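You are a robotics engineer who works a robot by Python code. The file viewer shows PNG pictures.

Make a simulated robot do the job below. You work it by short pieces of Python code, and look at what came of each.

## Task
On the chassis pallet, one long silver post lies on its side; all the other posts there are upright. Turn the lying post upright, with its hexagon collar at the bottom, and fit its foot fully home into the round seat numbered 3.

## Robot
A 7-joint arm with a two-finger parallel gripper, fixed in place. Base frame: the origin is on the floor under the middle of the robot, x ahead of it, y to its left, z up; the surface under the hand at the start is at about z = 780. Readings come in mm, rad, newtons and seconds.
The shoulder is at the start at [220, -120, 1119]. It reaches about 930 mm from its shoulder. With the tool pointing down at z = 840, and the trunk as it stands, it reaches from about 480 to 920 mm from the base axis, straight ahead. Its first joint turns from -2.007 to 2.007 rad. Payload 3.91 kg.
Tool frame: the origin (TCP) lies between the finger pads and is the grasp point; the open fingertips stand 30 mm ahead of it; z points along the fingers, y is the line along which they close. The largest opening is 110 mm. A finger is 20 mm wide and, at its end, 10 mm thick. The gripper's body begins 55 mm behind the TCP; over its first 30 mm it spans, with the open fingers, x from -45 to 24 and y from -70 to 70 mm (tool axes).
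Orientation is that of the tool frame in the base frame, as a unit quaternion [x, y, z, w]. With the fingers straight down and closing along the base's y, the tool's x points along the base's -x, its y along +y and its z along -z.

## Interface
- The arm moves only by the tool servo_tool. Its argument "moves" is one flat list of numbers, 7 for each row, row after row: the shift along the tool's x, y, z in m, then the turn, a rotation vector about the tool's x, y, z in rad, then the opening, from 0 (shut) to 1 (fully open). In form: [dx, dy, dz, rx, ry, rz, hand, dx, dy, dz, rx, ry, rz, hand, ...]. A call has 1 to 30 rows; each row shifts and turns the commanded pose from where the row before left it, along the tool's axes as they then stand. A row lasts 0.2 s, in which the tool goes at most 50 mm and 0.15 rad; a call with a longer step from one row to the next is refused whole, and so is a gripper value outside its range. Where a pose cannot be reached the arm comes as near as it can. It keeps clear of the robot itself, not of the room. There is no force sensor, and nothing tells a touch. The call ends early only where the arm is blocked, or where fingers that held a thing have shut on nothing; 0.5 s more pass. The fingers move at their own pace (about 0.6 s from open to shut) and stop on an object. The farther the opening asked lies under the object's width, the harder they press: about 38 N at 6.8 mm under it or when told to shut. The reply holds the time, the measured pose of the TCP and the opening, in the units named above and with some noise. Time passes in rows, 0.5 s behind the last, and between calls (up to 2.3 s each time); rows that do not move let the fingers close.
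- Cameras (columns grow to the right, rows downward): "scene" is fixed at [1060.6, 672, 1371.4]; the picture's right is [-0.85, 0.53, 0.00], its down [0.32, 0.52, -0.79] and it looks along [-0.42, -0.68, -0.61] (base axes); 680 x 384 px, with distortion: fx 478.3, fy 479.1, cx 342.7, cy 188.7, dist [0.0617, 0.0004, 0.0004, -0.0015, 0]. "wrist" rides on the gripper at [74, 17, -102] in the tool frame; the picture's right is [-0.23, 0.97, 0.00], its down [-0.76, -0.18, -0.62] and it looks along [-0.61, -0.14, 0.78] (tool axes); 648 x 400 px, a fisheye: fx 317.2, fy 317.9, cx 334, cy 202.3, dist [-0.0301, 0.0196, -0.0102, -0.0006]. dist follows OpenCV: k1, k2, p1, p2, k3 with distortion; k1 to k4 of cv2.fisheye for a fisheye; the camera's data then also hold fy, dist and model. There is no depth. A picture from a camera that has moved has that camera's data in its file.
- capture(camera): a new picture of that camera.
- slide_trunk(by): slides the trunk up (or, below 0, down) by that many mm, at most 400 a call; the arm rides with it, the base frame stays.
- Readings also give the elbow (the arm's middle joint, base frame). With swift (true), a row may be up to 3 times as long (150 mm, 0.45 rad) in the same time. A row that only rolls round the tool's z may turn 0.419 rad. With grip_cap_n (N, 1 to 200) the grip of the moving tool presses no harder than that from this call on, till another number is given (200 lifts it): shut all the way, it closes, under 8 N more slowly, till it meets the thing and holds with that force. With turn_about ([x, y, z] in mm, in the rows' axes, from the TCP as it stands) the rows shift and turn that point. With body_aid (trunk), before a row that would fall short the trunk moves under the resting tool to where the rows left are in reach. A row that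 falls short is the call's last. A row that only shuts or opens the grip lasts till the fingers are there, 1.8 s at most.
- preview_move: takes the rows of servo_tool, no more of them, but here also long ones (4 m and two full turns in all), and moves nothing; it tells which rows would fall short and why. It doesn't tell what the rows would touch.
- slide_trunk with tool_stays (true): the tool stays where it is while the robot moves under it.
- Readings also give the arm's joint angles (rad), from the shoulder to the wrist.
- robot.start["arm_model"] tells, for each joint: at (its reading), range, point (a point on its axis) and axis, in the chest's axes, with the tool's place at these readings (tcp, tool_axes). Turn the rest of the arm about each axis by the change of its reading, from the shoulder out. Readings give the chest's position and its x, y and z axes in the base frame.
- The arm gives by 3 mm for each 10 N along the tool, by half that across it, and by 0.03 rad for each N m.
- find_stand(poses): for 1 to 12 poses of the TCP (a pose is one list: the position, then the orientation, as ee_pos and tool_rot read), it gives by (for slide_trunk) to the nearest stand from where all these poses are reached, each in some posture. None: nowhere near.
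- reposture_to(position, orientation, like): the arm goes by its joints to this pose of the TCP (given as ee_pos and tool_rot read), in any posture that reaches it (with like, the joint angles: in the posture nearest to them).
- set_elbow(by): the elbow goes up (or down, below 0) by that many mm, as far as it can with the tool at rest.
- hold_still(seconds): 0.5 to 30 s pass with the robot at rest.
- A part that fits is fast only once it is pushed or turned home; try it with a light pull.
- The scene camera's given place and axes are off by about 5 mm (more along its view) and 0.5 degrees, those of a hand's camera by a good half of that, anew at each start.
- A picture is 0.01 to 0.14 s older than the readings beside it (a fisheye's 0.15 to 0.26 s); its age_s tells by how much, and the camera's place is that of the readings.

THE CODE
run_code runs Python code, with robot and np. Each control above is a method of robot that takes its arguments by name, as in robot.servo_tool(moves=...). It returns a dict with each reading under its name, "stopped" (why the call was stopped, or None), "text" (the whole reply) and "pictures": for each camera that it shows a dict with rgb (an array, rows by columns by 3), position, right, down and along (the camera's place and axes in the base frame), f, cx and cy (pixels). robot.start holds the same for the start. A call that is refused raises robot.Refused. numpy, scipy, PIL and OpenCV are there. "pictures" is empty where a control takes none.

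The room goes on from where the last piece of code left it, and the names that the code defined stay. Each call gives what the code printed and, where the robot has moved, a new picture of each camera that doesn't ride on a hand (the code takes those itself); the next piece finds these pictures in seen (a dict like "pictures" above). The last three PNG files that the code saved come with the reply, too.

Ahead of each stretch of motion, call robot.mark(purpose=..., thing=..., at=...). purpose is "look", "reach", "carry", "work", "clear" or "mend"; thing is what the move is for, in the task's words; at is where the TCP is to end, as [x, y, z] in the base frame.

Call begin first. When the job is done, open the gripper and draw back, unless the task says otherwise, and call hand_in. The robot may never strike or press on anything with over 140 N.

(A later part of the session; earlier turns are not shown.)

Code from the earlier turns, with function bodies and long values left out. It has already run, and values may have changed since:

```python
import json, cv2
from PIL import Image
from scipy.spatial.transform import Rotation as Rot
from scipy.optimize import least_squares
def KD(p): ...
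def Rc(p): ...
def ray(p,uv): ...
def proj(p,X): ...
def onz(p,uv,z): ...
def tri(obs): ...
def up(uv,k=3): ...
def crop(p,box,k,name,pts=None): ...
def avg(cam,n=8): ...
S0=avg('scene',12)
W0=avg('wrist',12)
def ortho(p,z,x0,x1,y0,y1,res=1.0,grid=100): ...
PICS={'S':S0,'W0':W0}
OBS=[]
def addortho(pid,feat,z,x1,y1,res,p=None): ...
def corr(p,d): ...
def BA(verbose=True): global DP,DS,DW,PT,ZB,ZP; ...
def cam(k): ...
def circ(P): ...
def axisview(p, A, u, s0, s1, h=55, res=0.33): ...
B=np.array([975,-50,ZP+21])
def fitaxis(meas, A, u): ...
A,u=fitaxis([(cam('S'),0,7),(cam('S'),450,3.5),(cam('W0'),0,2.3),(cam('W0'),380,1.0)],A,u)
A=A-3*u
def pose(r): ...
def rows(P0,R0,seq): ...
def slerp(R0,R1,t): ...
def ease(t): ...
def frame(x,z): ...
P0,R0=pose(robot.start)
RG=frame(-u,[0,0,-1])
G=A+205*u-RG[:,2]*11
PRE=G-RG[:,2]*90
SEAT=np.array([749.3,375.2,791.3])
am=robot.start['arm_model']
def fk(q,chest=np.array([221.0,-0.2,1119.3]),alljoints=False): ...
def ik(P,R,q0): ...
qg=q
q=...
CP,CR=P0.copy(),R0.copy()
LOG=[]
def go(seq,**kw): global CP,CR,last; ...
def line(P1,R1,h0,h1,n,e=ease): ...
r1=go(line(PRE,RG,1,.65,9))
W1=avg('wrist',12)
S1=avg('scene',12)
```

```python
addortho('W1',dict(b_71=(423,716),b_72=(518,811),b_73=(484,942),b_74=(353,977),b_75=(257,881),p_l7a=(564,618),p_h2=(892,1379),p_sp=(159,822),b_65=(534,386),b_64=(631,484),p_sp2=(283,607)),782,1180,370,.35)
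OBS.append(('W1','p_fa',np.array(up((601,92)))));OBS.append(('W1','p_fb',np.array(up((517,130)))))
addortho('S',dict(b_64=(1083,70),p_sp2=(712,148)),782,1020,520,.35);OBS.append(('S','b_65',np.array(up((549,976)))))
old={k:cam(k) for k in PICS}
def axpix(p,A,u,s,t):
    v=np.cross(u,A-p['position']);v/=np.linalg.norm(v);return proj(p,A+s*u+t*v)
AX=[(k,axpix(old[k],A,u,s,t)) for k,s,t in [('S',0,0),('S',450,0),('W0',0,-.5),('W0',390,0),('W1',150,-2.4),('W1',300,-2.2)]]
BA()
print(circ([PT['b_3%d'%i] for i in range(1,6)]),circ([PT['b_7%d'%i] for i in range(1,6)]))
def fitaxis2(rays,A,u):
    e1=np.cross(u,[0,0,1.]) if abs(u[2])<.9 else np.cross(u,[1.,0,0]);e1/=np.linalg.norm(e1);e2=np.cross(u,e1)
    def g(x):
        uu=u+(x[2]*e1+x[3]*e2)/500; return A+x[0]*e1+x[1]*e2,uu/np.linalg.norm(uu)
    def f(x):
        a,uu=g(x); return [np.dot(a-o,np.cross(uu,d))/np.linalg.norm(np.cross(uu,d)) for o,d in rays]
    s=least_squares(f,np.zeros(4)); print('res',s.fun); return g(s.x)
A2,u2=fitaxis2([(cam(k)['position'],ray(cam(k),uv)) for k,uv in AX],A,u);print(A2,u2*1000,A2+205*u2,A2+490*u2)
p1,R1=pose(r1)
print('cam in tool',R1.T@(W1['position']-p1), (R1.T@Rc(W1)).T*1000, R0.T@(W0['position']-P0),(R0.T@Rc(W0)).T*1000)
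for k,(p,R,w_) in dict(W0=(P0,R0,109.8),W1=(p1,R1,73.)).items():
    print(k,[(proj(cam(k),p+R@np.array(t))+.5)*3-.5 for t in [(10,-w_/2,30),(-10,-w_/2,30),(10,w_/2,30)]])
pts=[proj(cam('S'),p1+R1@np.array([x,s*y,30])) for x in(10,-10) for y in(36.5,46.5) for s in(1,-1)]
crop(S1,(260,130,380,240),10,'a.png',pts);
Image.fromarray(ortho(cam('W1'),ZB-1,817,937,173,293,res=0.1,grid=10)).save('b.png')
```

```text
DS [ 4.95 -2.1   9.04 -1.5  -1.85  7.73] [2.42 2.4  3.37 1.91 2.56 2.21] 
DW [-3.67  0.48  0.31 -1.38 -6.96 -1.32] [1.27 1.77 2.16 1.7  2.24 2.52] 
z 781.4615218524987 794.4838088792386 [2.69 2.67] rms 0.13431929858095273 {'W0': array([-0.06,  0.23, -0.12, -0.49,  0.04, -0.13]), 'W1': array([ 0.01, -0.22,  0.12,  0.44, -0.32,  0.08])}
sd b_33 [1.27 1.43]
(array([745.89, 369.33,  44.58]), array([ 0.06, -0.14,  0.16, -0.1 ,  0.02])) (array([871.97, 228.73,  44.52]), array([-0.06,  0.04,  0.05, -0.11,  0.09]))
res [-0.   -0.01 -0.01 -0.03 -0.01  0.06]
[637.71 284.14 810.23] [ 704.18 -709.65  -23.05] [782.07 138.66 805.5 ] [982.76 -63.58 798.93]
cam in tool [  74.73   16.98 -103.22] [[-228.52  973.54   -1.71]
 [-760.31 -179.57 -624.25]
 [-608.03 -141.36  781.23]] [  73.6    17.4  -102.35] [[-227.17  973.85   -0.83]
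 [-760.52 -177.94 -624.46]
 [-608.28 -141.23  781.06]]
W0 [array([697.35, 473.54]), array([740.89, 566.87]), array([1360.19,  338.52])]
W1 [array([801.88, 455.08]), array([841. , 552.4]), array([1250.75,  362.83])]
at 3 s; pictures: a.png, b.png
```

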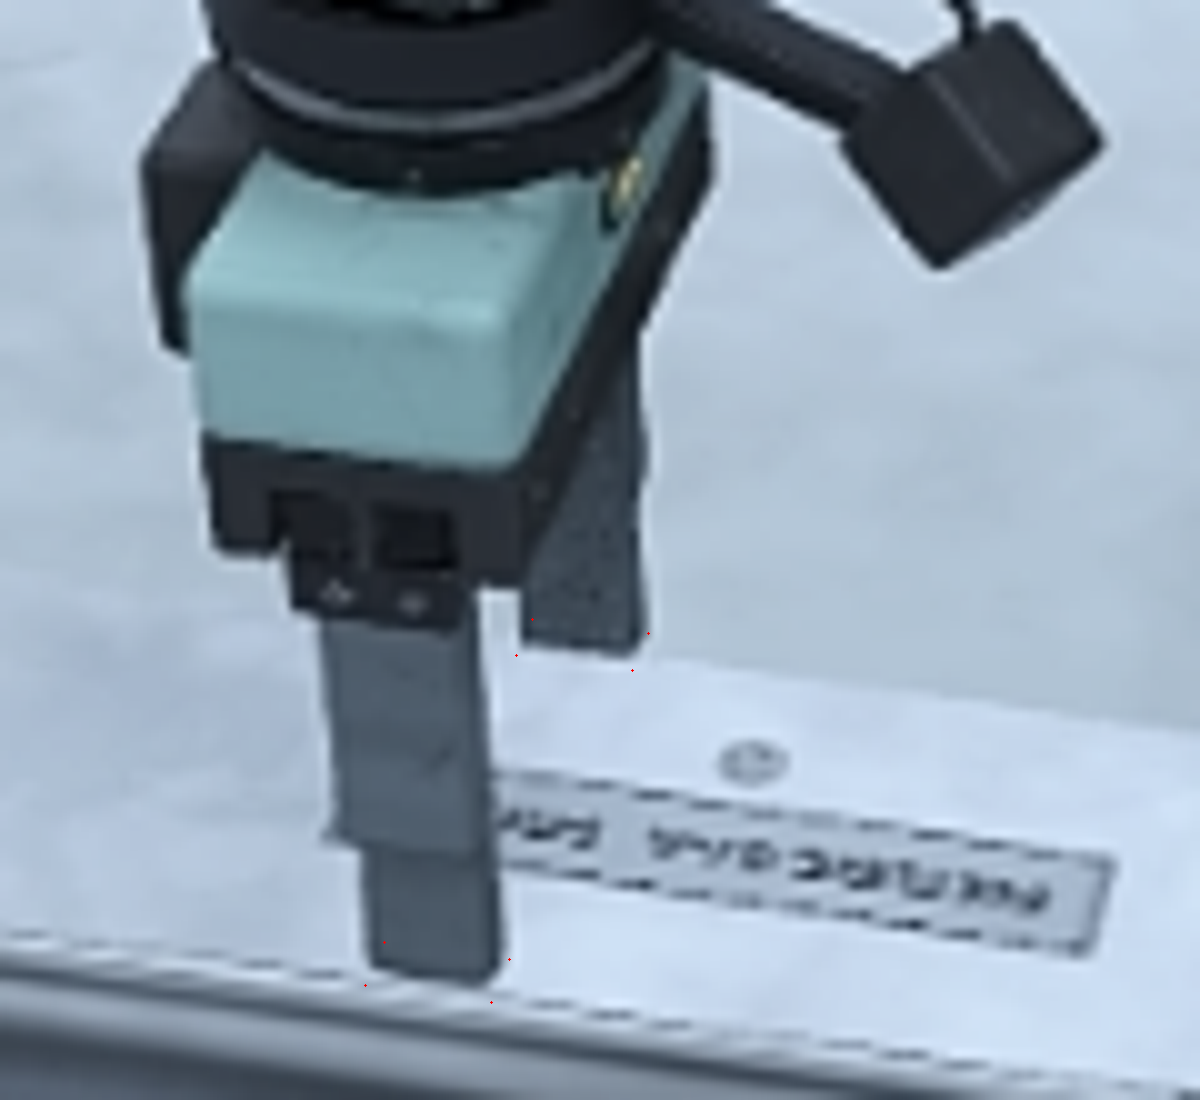

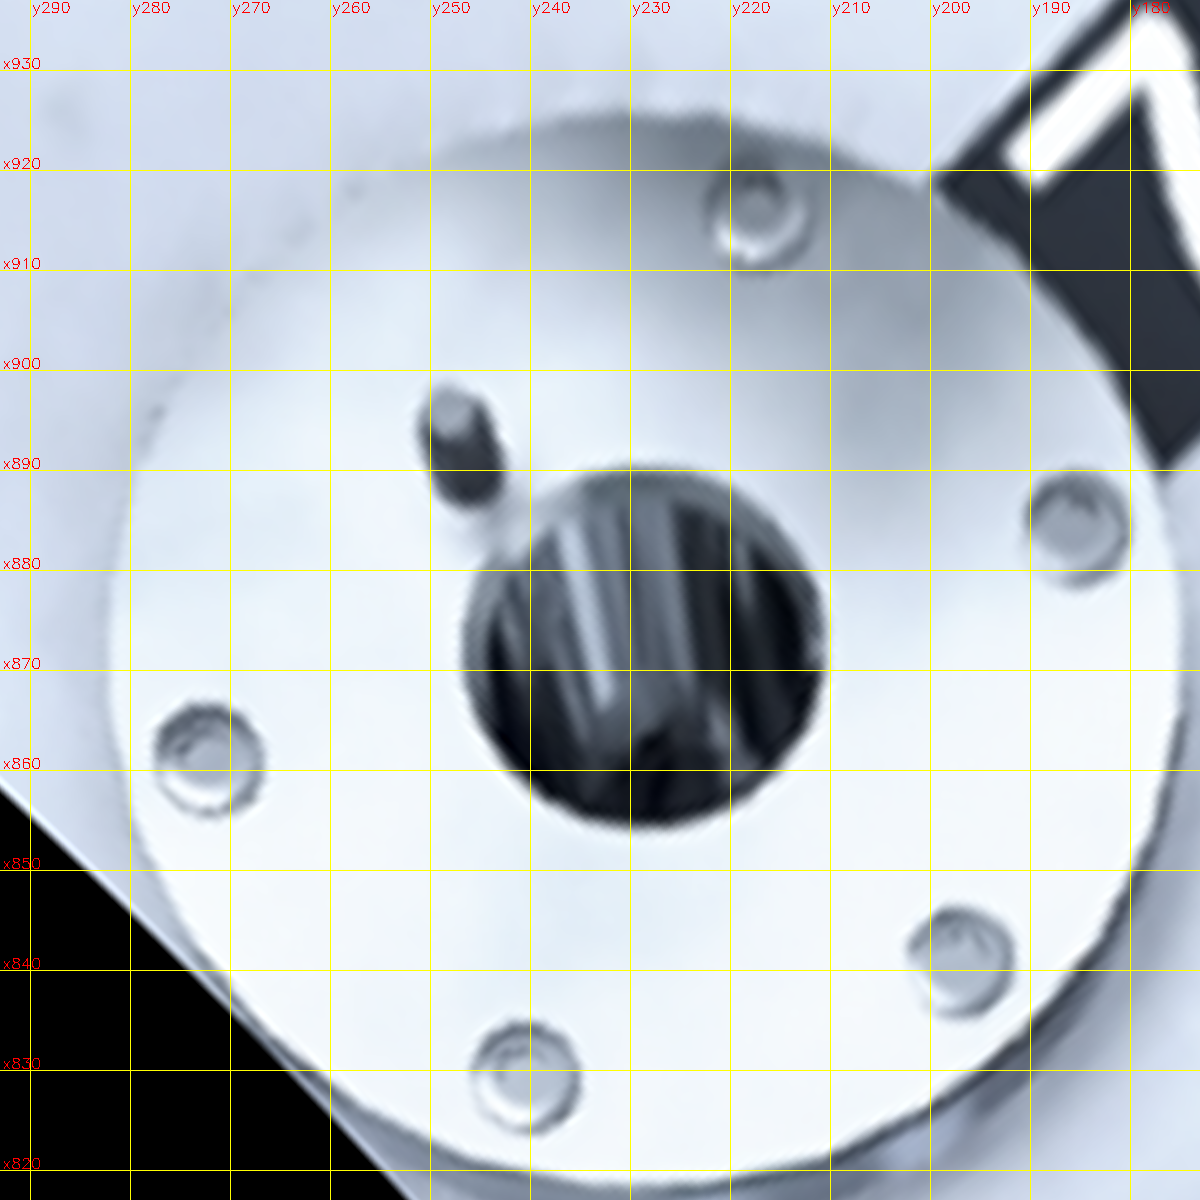

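```python
pts=[proj(cam('S'),P0+R0@np.array([x,s*y,30])) for x in(10,-10) for y in(55,65) for s in(1,-1)]
print([( (x,s*y),(proj(cam('S'),P0+R0@np.array([x,s*y,30]))-[395,65]+.5)*12-.5) for x in(10,-10) for y in(55,65) for s in(1,-1)])
crop(S0,(395,65,505,155),12,'a.png',pts);
a=crop(W0,(190,100,500,220),6,'b.png');b=crop(W1,(190,100,500,220),6,'b.png');Image.fromarray(np.vstack([a,b])).save('b.png')
ps=[robot.capture(camera='wrist') for i in range(3)]
for q in ps: print(q['pictures']['wrist']['position'],q['pictures']['wrist']['right']*1000,q['pictures']['wrist']['age_s'])
print(W1['position'],W1['right']*1000)
```

```text
[((10, 55), array([985.43, 849.79])), ((10, -55), array([344.81, 459.65])), ((10, 65), array([1051.44,  889.81])), ((10, -65), array([293.3 , 428.14])), ((-10, 55), array([850.02, 902.12])), ((-10, -55), array([216.97, 501.86])), ((-10, 65), array([915.32, 943.24])), ((-10, -65), array([166.11, 469.58]))]
[ 749.1  203.5 1010.2] [850.2 526.4  -3.5] 0.197
[ 749.1  203.5 1010.2] [850.2 526.4  -3.5] 0.197
[ 749.1  203.5 1010.2] [850.2 526.4  -3.5] 0.197
[ 749.1  203.5 1010.2] [850.2 526.4  -3.5]
at 3 s; pictures: a.png, b.png
```

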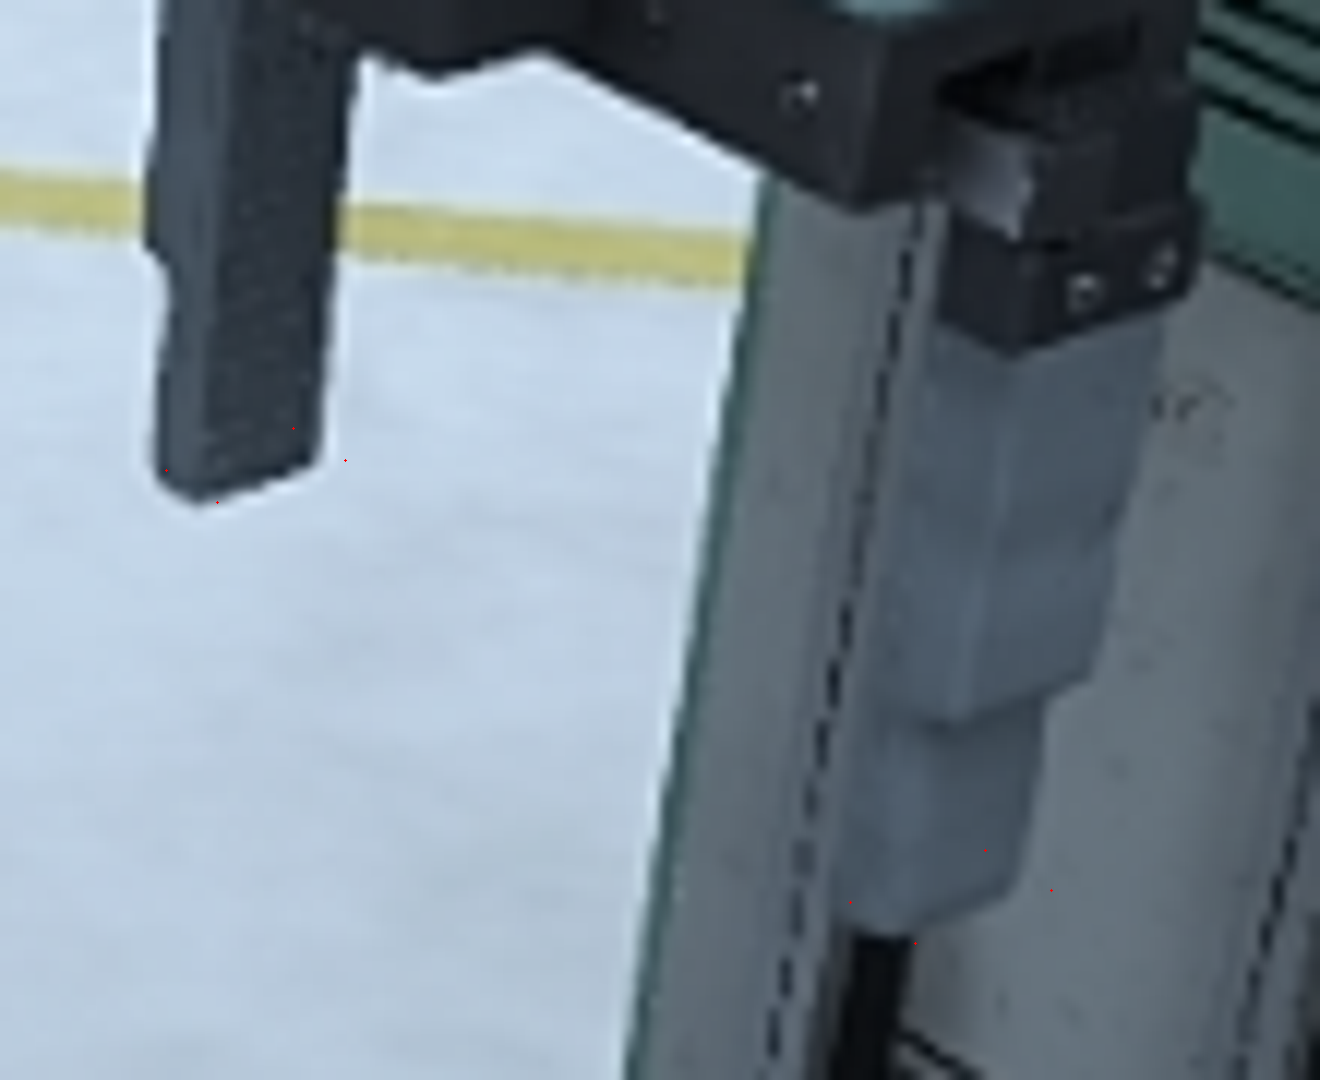

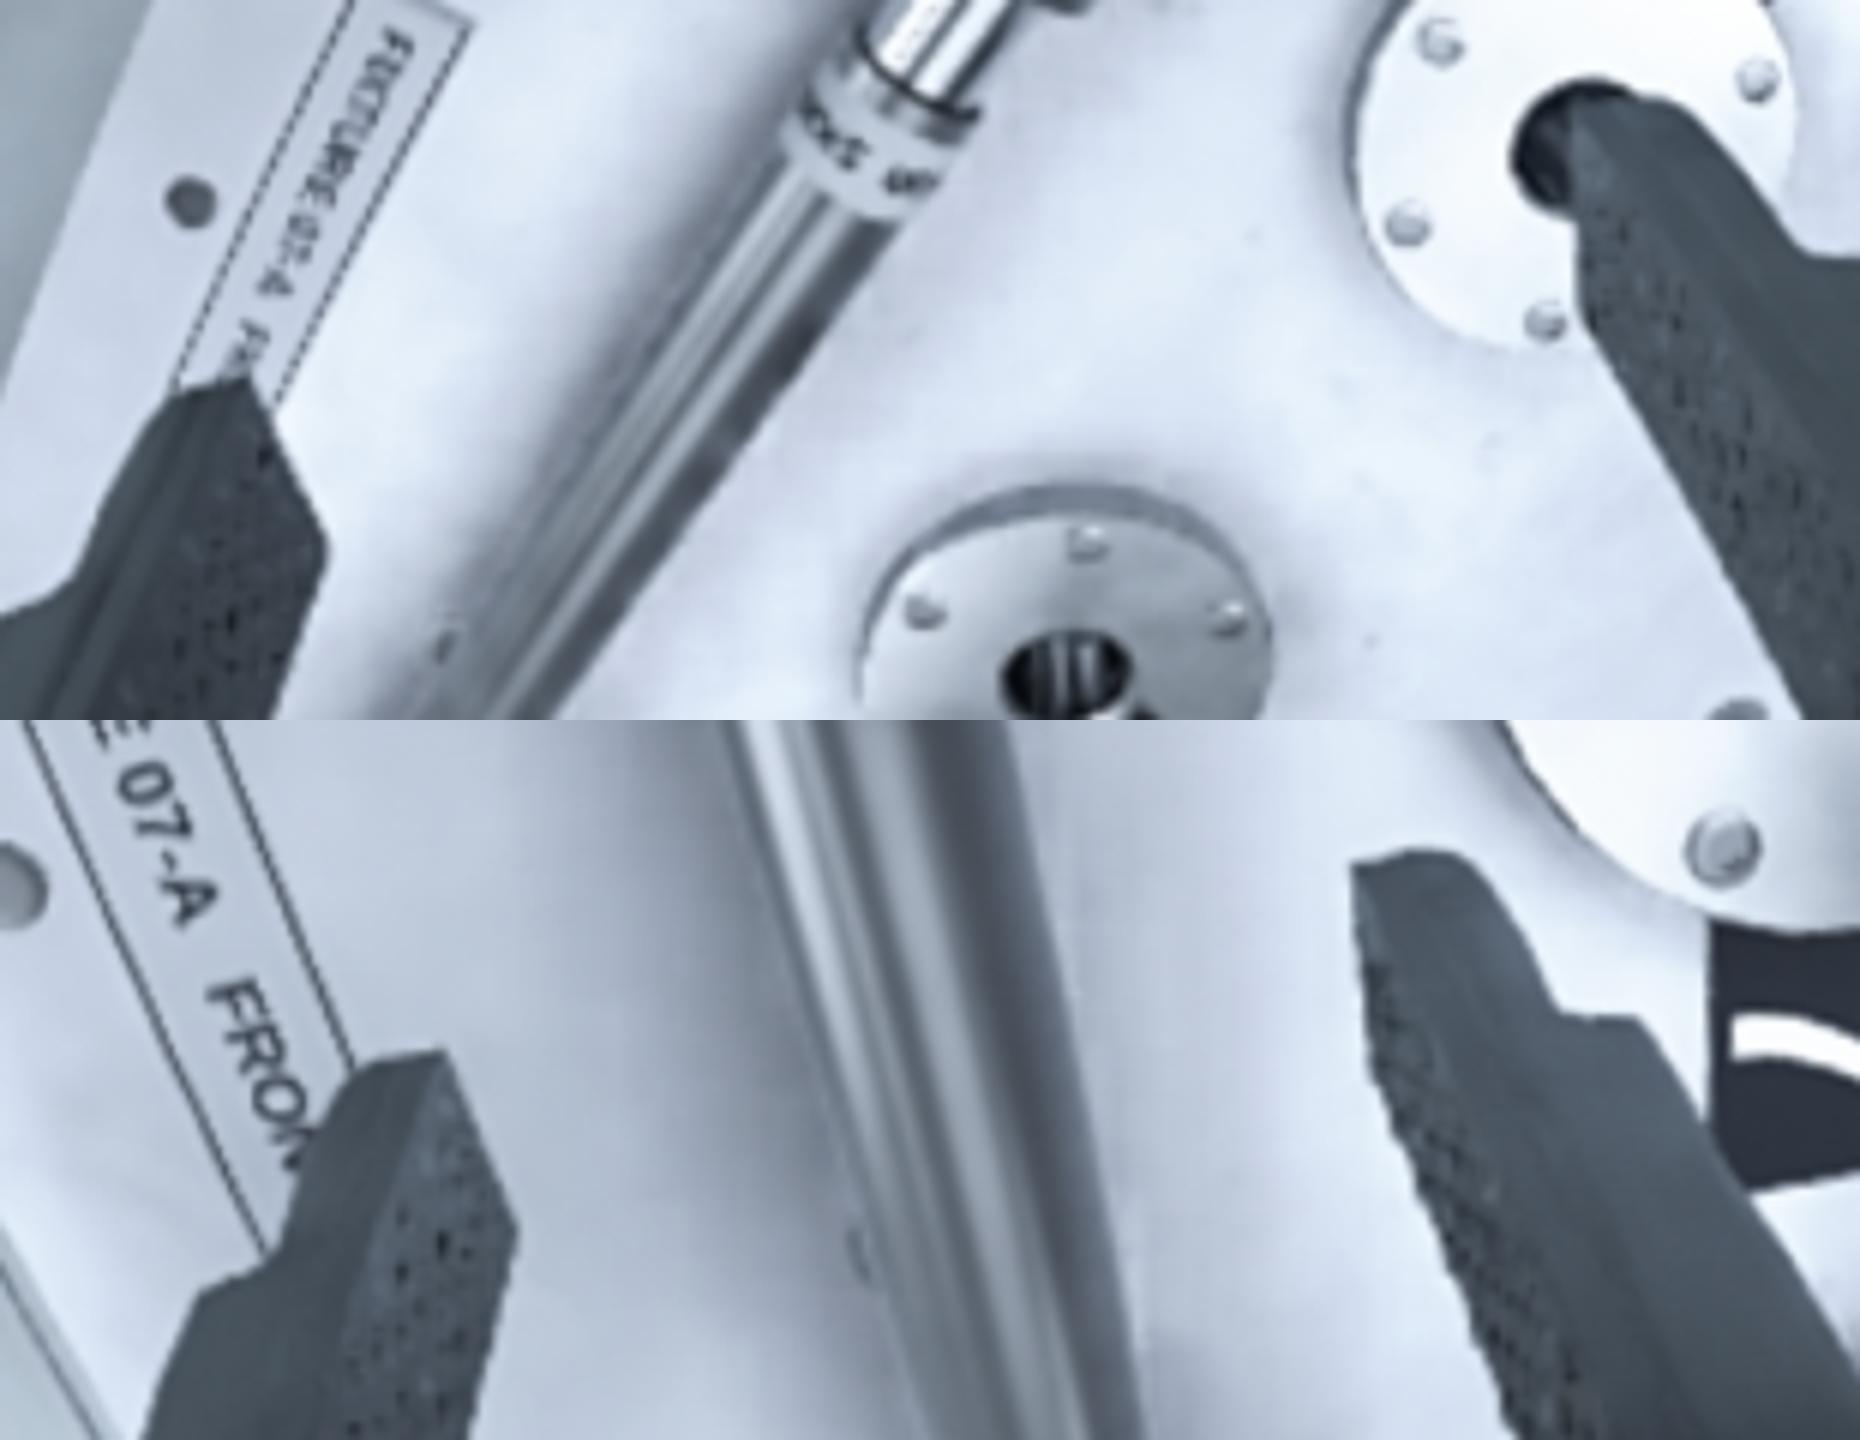

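```python
MP=np.array([74.1,17.2,-102.4]); MR=Rc(dict(right=[-.2278,.9737,0],down=[-.7604,-.1782,-.6243],along=[-.6081,-.1418,.7811]))
def toolfromcam(w):
    R=Rc(w)@MR.T;return w['position']-R@MP,R
def toolpose(r,w):
    a=pose(r);b=toolfromcam(w);print('reading vs cam',b[0]-a[0],Rot.from_matrix(a[1].T@b[1]).as_rotvec()*1000);return (a[0]+b[0])/2,slerp(a[1],b[1],.7)
TP={'W0':toolpose(robot.start,W0),'W1':toolpose(r1,W1)};WD={'W0':109.8,'W1':73.0}
def cu(pt,o,k): return np.array([(pt[0]+.5)/k-.5+o[0],(pt[1]+.5)/k-.5+o[1]])
TOBS=[] # camera, pose id, sx, sy, outer, uv, sigma
for pid,l in dict(W0=[(1,-1,(247,373)),(-1,-1,(330,548)),(1,1,(1572,97)),(-1,1,(1580,315))],W1=[(1,-1,(443,328)),(-1,-1,(519,508)),(1,1,(1351,142))]).items():
    for sx,sy,pt in l: TOBS.append(('W',pid,sx,sy,0,cu(pt,(190,100),6),.7))
for sx,sy,o,pt in [(1,-1,0,(318,463)),(-1,-1,0,(202,506)),(1,1,1,(1015,890)),(-1,1,1,(893,937))]: TOBS.append(('S','W0',sx,sy,o,cu(pt,(395,65),12),.4+.4*o))
for sx,sy,o,pt in [(1,-1,0,(637,656)),(-1,-1,0,(521,645)),(1,1,1,(492,987)),(-1,1,1,(370,972))]: TOBS.append(('S','W1',sx,sy,o,cu(pt,(260,130),10),.4+.2*o))
def tool(k,d=None):
    d=DP[k] if d is None else d;p,R=TP[k];return p+R@d[:3],R@Rot.from_rotvec(d[3:]/1000).as_matrix()
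def wcam(pic,T,dw):
    q=dict(pic);q['position']=T[0]+T[1]@MP;q['right'],q['down'],q['along']=(T[1]@MR).T;return corr(q,dw)
def cam(k): return corr(PICS['S'],DS) if k=='S' else wcam(PICS[k],tool(k),DW)
def BA():
    global DS,DW,DP,PT,ZP,ZB,FG
    names=sorted({n for _,n,_ in OBS}); wp=[k for k in PICS if k!='S']
    x0=[0]*12+[782,794,9.5,30,9]+[0]*6*len(wp); idx={}
    for n in names:
        pid,_,uv=[o for o in OBS if o[1]==n][0]
        X=onz(PICS[pid],uv,782 if n[0]=='p' else 794); idx[n]=len(x0); x0+=list(X[:2] if n[0] in'pb' else X)
    def P(x,n):
        i=idx[n]; return np.array([x[i],x[i+1],x[12] if n[0]=='p' else x[13] if n[0]=='b' else x[i+2]])
    def f(x):
        cams={'S':corr(PICS['S'],x[:6])}; r=[];T={}
        for j,k in enumerate(wp): T[k]=tool(k,x[17+6*j:23+6*j]);cams[k]=wcam(PICS[k],T[k],x[6:12])
        for pid,n,uv in OBS: r+=list((proj(cams[pid],P(x,n))-uv)/0.25)
        for c,k,sx,sy,o,uv,sg in TOBS:
            r+=list((proj(cams['S' if c=='S' else k],T[k][0]+T[k][1]@[sx*x[14],sy*(WD[k]/2+o*x[16]),x[15]])-uv)/sg)
        r+=list(x[:6]/[4,4,7,6,6,6])+list(x[6:12]/[2.5,2.5,3.5,4,4,4])+list((x[14:17]-[9.5,30,9])/[.7,.7,1])
        for j in range(len(wp)): r+=list(x[17+6*j:23+6*j]/[.4,.4,.4,1,1,1])
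        return np.array(r)
    s=least_squares(f,np.array(x0,float)); x=s.x
    C=np.linalg.inv(s.jac.T@s.jac); sd=np.sqrt(np.diag(C))
    DS,DW,ZP,ZB,FG=x[:6],x[6:12],x[12],x[13],x[14:17]; DP={k:x[17+6*j:23+6*j] for j,k in enumerate(wp)}; PT={n:P(x,n) for n in names}
    r=s.fun[:2*len(OBS)].reshape(-1,2)*.25
    print('DS',DS,sd[:6],'\nDW',DW,sd[6:12],'\nz',ZP,ZB,sd[12:14],'rms',np.sqrt((r**2).mean()),DP,FG)
    print('tool res',s.fun[2*len(OBS):2*len(OBS)+2*len(TOBS)])
    for o,e in zip(OBS,r):
        if np.linalg.norm(e)>.6: print(' big',o[0],o[1],e)
    print('sd b_33',sd[idx['b_33']:idx['b_33']+2])
BA()
print(circ([PT['b_3%d'%i] for i in range(1,6)]),circ([PT['b_7%d'%i] for i in range(1,6)]))
A2,u2=fitaxis2([(cam(k)['position'],ray(cam(k),uv)) for k,uv in AX],A,u);print(A2,u2*1000,A2+205*u2,A2+490*u2)
Image.fromarray(np.vstack([axisview(cam(k),A2,u2,-60,120,h=40,res=.1) for k in ('S','W0')])).save('c.png')
```

```text
reading vs cam [ 0.53  0.3  -0.04] [-0.53 -0.2  -0.62]
reading vs cam [-0.52  0.34  0.82] [-1.45 -0.14  0.77]
DS [ 6.76 -1.89  6.29 -2.66 -3.32  7.25] [1.56 1.3  1.71 1.5  1.99 1.38] 
DW [-2.61 -0.64 -0.24 -1.88 -5.55 -1.64] [0.31 0.49 0.63 1.28 1.66 1.67] 
z 780.5441184887136 793.6260575157997 [0.93 0.92] rms 0.13886512097827722 {'W0': array([-0.71, -0.21, -0.12, -0.01, -0.72, -0.69]), 'W1': array([ 0.58, -0.31,  0.13,  0.33,  0.66,  0.68])} [ 9.58 30.02  9.2 ]
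tool res [ 0.57 -0.09  0.75  0.39 -0.74  1.77 -0.49 -0.76  0.87 -1.05  0.82  0.43 -1.31 -0.47  1.83 -1.02  0.5  -1.58  0.73 -0.7  -0.13 -0.3  -1.14  1.12
  0.13  0.45 -0.06  0.04  0.29 -0.21]
sd b_33 [0.56 0.56]
(array([745.69, 371.21,  44.7 ]), array([ 0.05, -0.13,  0.16, -0.11,  0.03])) (array([872.32, 230.42,  44.61]), array([-0.06,  0.03,  0.05, -0.1 ,  0.08]))
res [ 0.01 -0.01  0.03 -0.02 -0.08  0.07]
[638.31 284.77 809.36] [ 705.22 -708.62  -22.82] [782.88 139.5  804.68] [983.87 -62.45 798.18]
at 3 s; pictures: c.png
```

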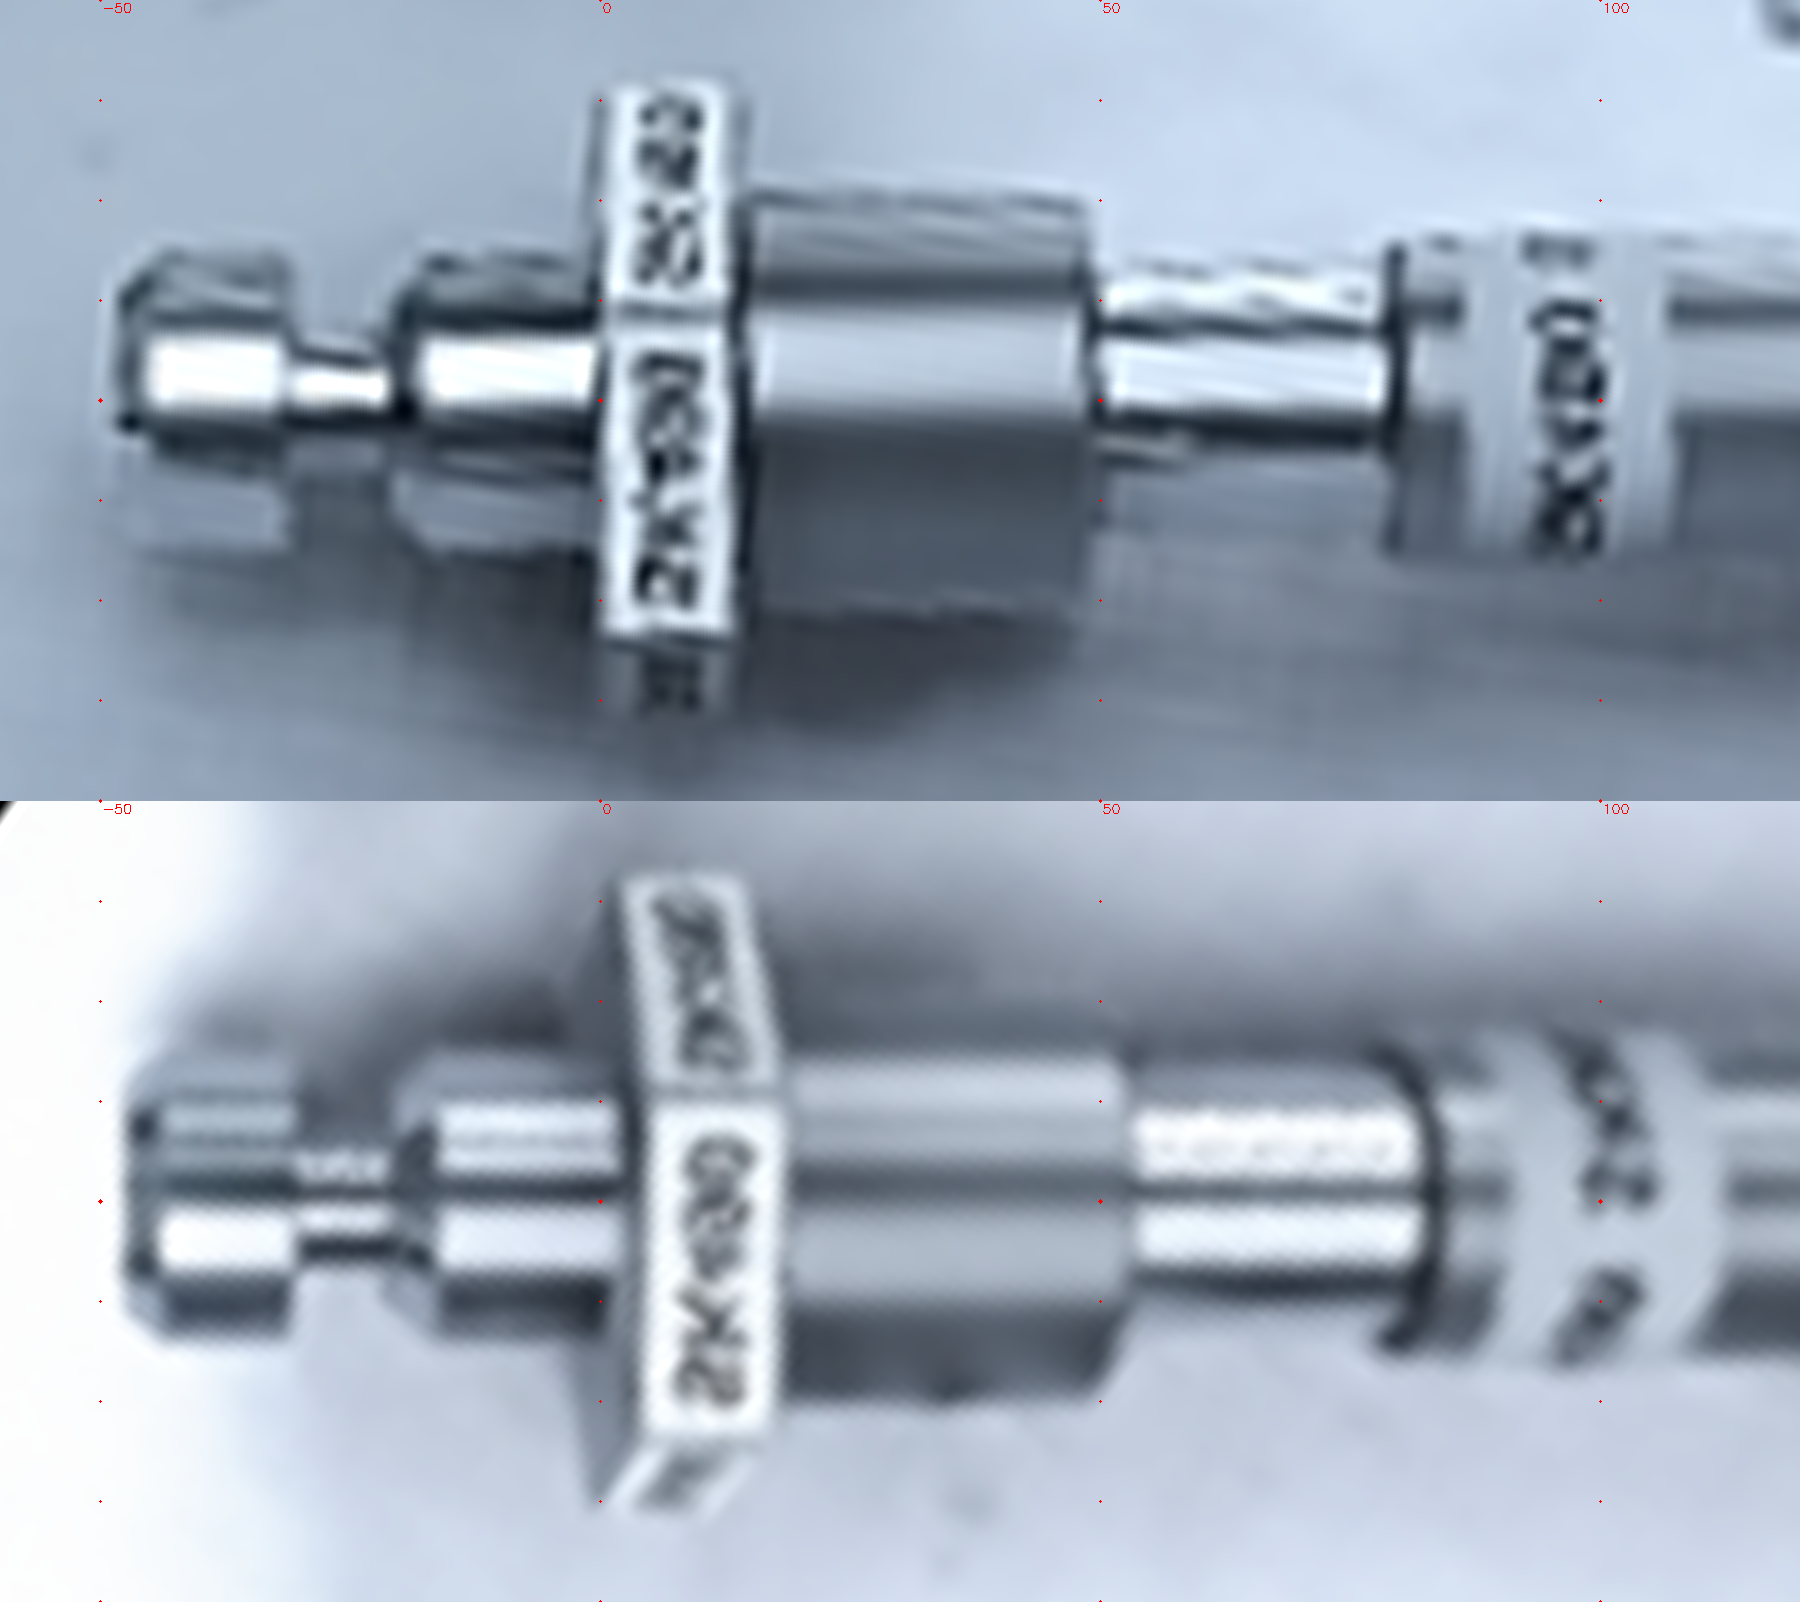

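```python
A,u=A2,u2
RG=frame(-u,[0,0,-1]);G=A+207*u-RG[:,2]*10
robot.mark(purpose='reach',thing='the lying silver post',at=[float(x) for x in G])
seq=line(G,RG,.65,.6,6);seq+=[(G,RG,.6),(G,RG,0.)]
r2=go(seq)
W2=avg('wrist',8);S2=avg('scene',8);PICS['W2']=W2;DP['W2']=np.zeros(6);TP['W2']=toolpose(r2,W2)
def sc(S): return corr(S,DS)
crop(W2,(0,0,648,400),3,'a.png')
Image.fromarray(np.vstack([axisview(p,A,u,-80,520) for p in (sc(S1),sc(S2),cam('W2'))])).save('c.png')
```

```text
t: 5.7
ee_pos: [784.0, 138.2, 815.6]
tool_rot: [0.384, 0.923, 0.004, -0.012]
gripper_width: 32.7
joint angles: [-0.499, 1.147, -0.138, 1.248, 0.213, 0.77, 1.077]
elbow: [541.5, 49.3, 1241.3]
joints allow a turn about the tool's z of: [2.269, -4.712]
trunk travel left (down, up): [-694.0, 296.0]
chest position: [221.2, -0.2, 1119.3]
chest axes: [[1.0, 0.0001, -0.0011], [-0.0001, 1.0, 0.0], [0.0011, 0.0, 1.0]]
err pos [-0.45  0.28  0.97] err rot mrad (tool) [1.82 2.42 0.72] stopped None
reading vs cam [0.26 0.73 1.46] [ 1.57  0.9  -1.22]
at 6 s; pictures: scene, a.png, c.png
```

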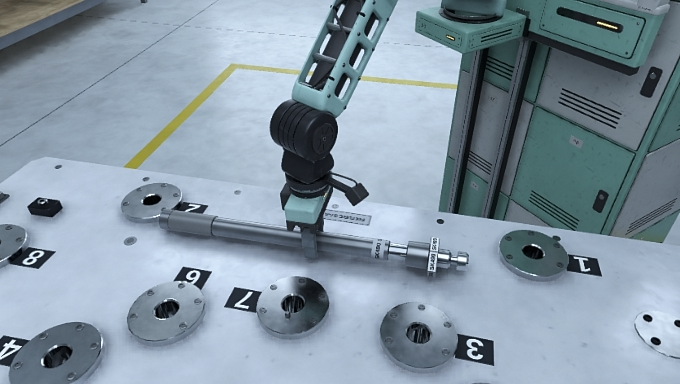

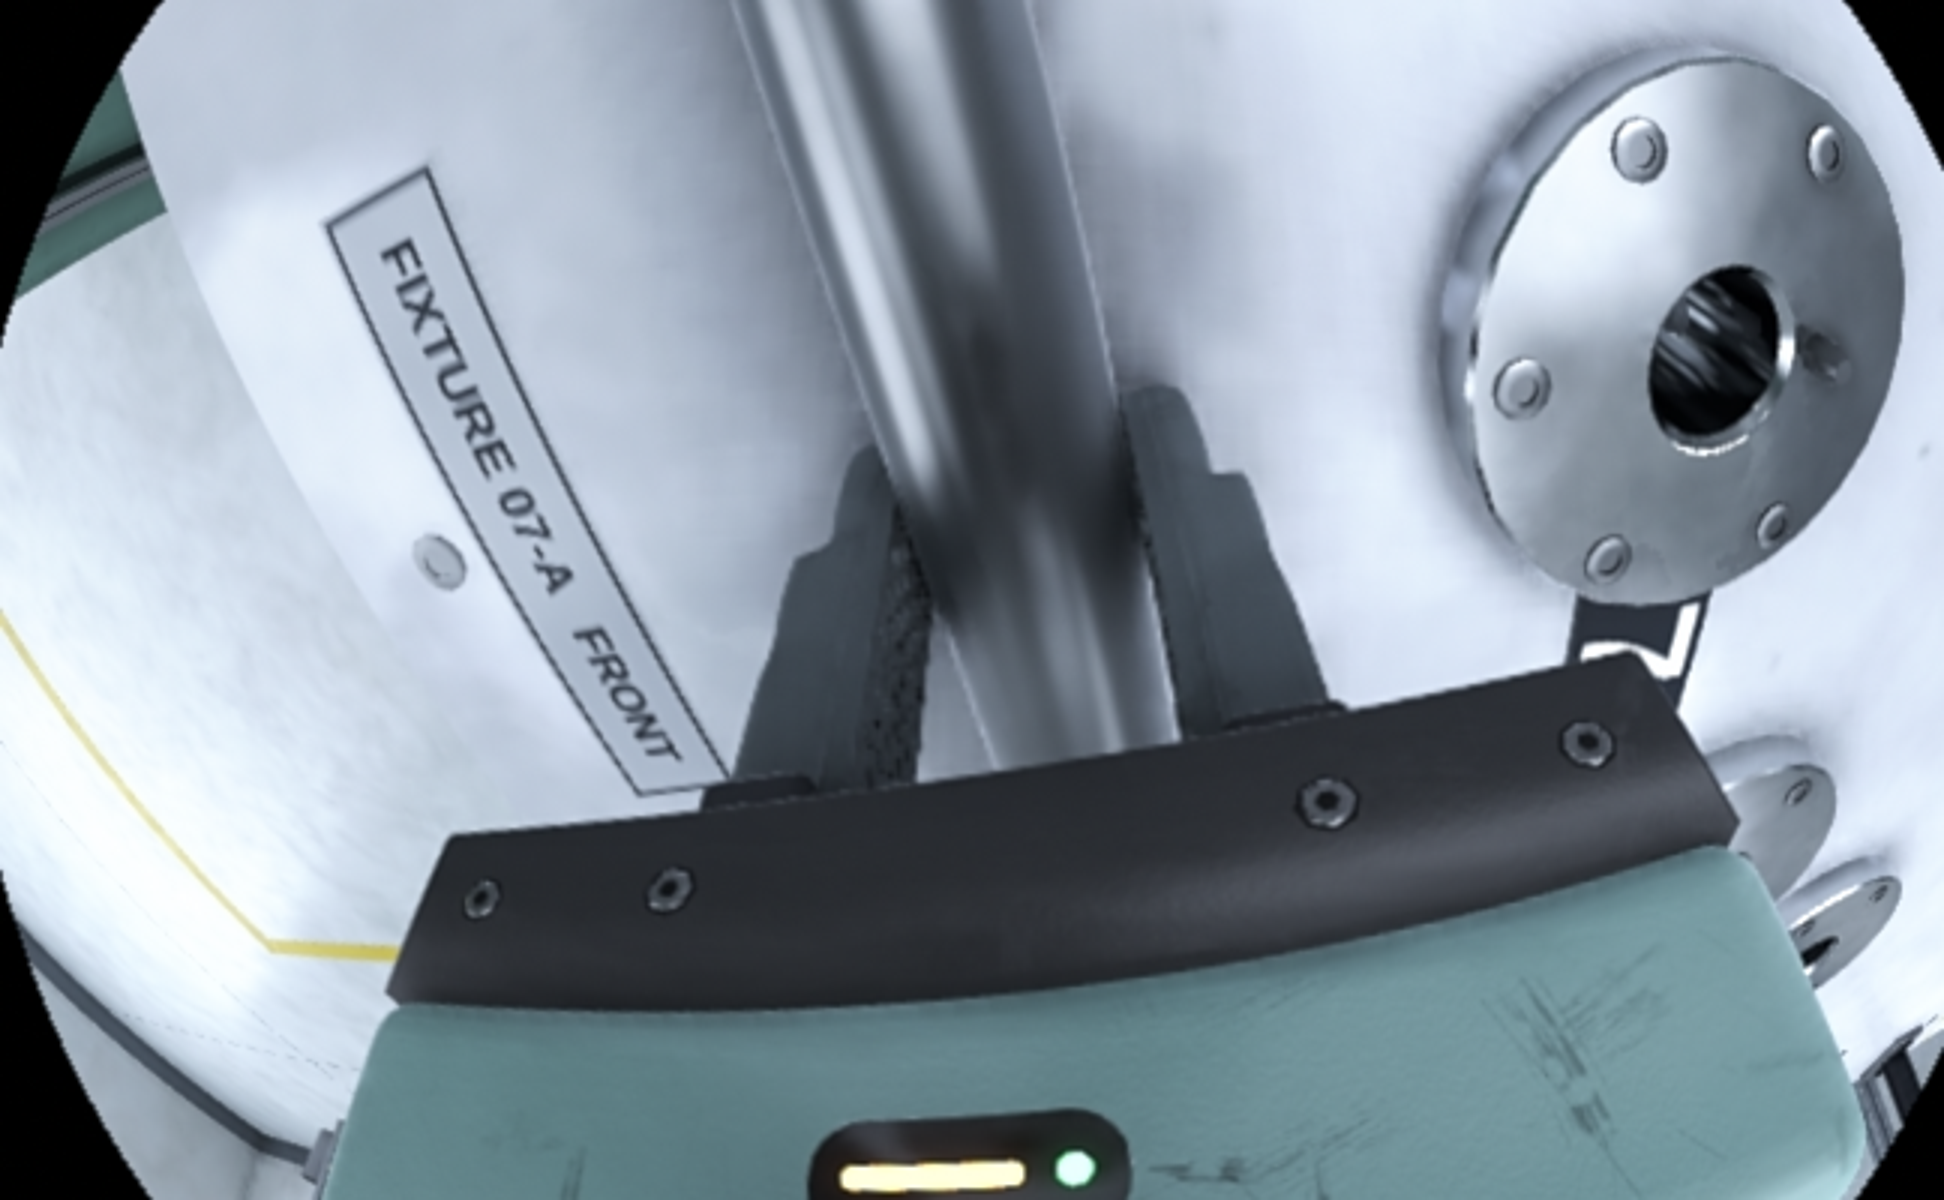

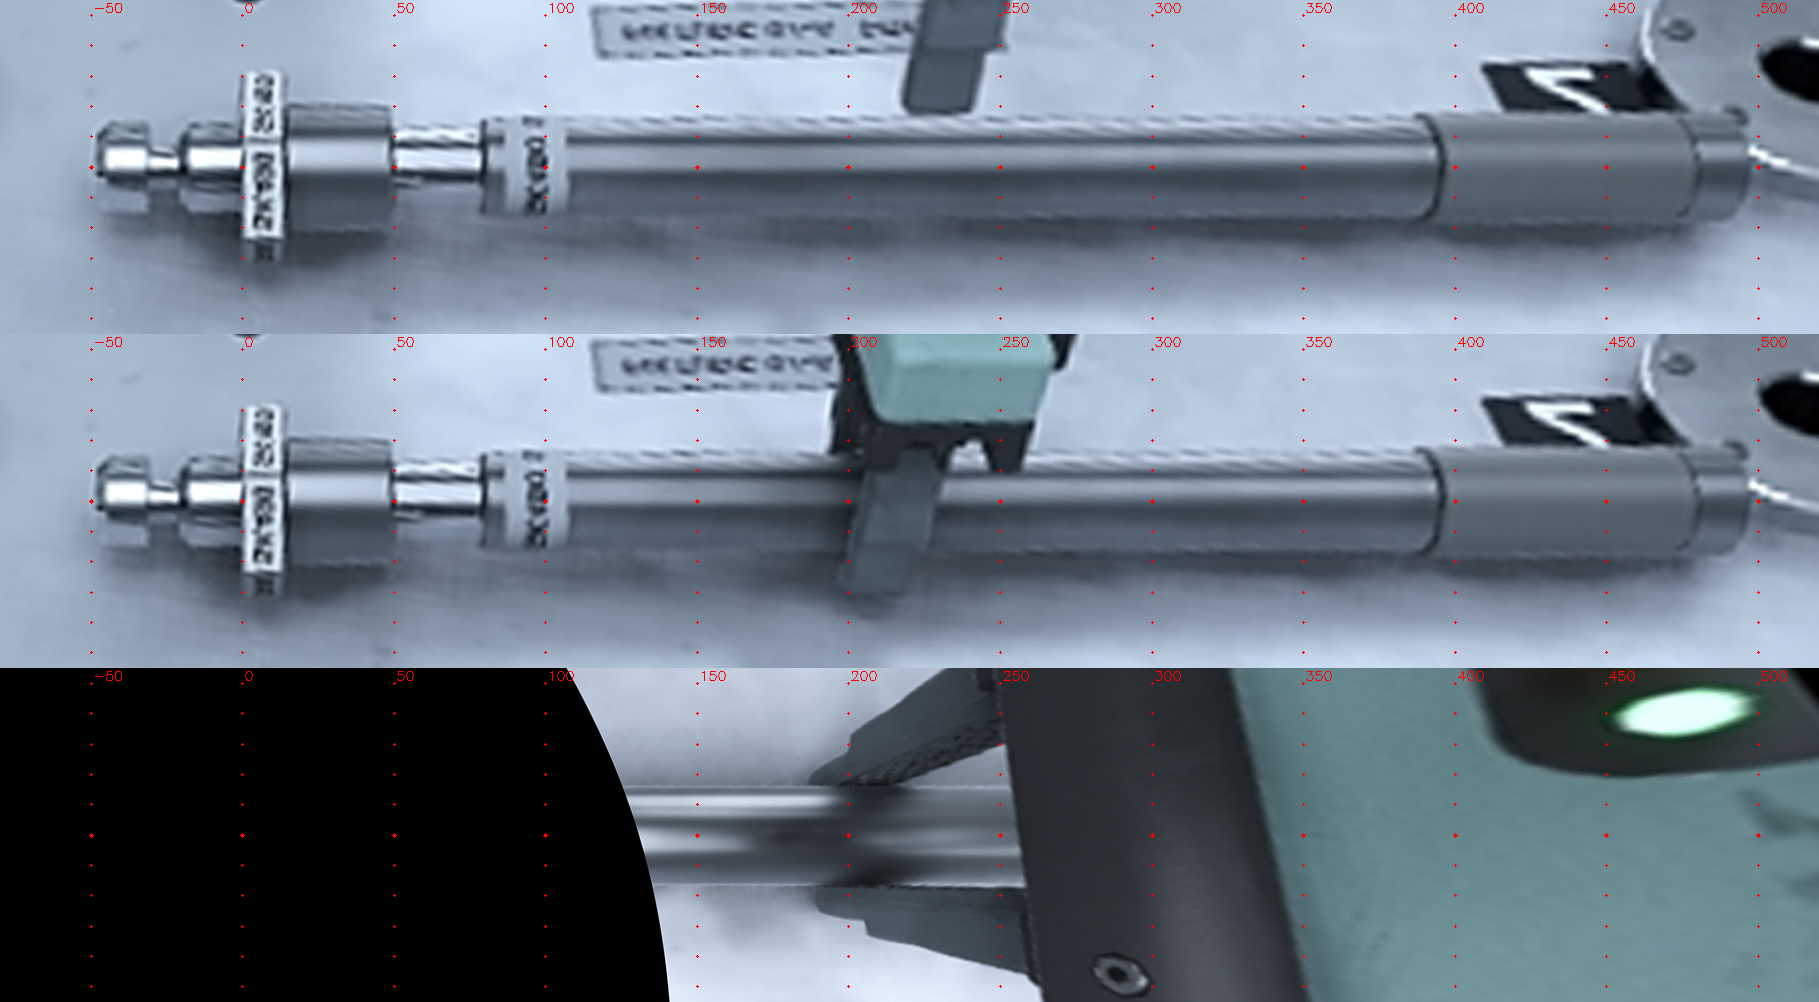

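```python
for n,pt in dict(p_fa=(425,168),p_fb=(327,225),p_fd=(641,795),p_h2=(440,562),b_71=(1772,524),b_72=(1607,559),b_73=(1522,388),b_74=(1639,149),b_75=(1825,152)).items(): OBS.append(('W2',n,np.array(up(pt))))
BA()
print(circ([PT['b_3%d'%i] for i in range(1,6)]))
A,u=fitaxis2([(cam(k)['position'],ray(cam(k),uv)) for k,uv in AX],A,u)
p,R=tool('W2');At=R.T@(A-p);ut=R.T@u;print('in tool',At,ut*1000,At+207*ut)
SEAT=np.r_[circ([PT['b_3%d'%i] for i in range(1,6)])[0][:2],ZB-1]
robot.mark(purpose='carry',thing='the silver post, to seat 3',at=[float(SEAT[0]-8),float(SEAT[1]-8),float(SEAT[2]+207)])
r3=go([(G,RG,0.)]+line(G+[0,0,55],RG,0,0,6))
W3=avg('wrist',8);S3=avg('scene',8);T3=toolpose(r3,W3)
def views(S,W,T,At,ut,s0=-80,s1=520,**k):
    a=T[0]+T[1]@At;uu=T[1]@ut
    return np.vstack([axisview(p,a,uu,s0,s1,**k) for p in (sc(S),wcam(W,T,DW))])
Image.fromarray(views(S3,W3,T3,At,ut)).save('c.png')
```

```text
DS [ 6.37 -1.66  4.68 -2.98 -2.86  7.43] [1.52 1.22 1.47 1.39 1.91 1.33] 
DW [-2.51 -0.58 -0.53 -1.73 -6.13 -1.65] [0.28 0.48 0.62 1.18 1.49 1.61] 
z 779.3752238183625 792.5055749701274 [0.83 0.82] rms 0.14548920577567698 {'W0': array([-0.44, -0.11,  0.03, -0.19, -0.3 , -0.71]), 'W1': array([ 0.4 , -0.42,  0.74,  0.46,  0.54,  0.68]), 'W2': array([-0.06,  0.22, -0.77,  0.02, -0.29,  0.07])} [ 9.6  30.02  9.4 ]
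tool res [ 0.8  -0.12  0.98  0.35 -1.09  1.8  -0.79 -0.72  1.   -1.07  0.96  0.41 -1.59 -0.44  1.93 -1.17  0.62 -1.71  0.76 -0.82 -0.08 -0.41 -1.16  0.95
  0.13  0.29 -0.02 -0.05  0.34 -0.29]
sd b_33 [0.52 0.49]
(array([745.72, 371.62,  44.82]), array([ 0.05, -0.13,  0.16, -0.11,  0.03]))
res [ 0.01 -0.01  0.02 -0.02 -0.07  0.08]
in tool [206.3   -0.46  14.06] [-1000.      -0.46    -2.63] [-0.7  -0.56 13.52]
t: 7.9
ee_pos: [784.7, 137.2, 870.6]
tool_rot: [0.383, 0.924, 0.007, -0.01]
gripper_width: 0.0
joint angles: [-0.504, 1.042, -0.148, 1.29, 0.204, 0.831, 1.077]
elbow: [527.9, 43.0, 1280.6]
joints allow a turn about the tool's z of: [2.269, -4.712]
trunk travel left (down, up): [-694.0, 296.0]
chest position: [221.3, -0.4, 1119.2]
chest axes: [[1.0, 0.0, -0.0012], [0.0, 1.0, 0.0001], [0.0012, -0.0001, 1.0]]
stopped in row 7: the held thing left the tool; the commanded pose is now the measured one
err pos [ 0.25 -0.72  0.97] err rot mrad (tool) [-5.23  1.02 -1.97] stopped stopped in row 7: the held thing left the tool; the commanded pose is now the measured one
reading vs cam [-0.95  0.01  0.81] [3.07 1.58 0.88]
at 8 s; pictures: scene, c.png
```

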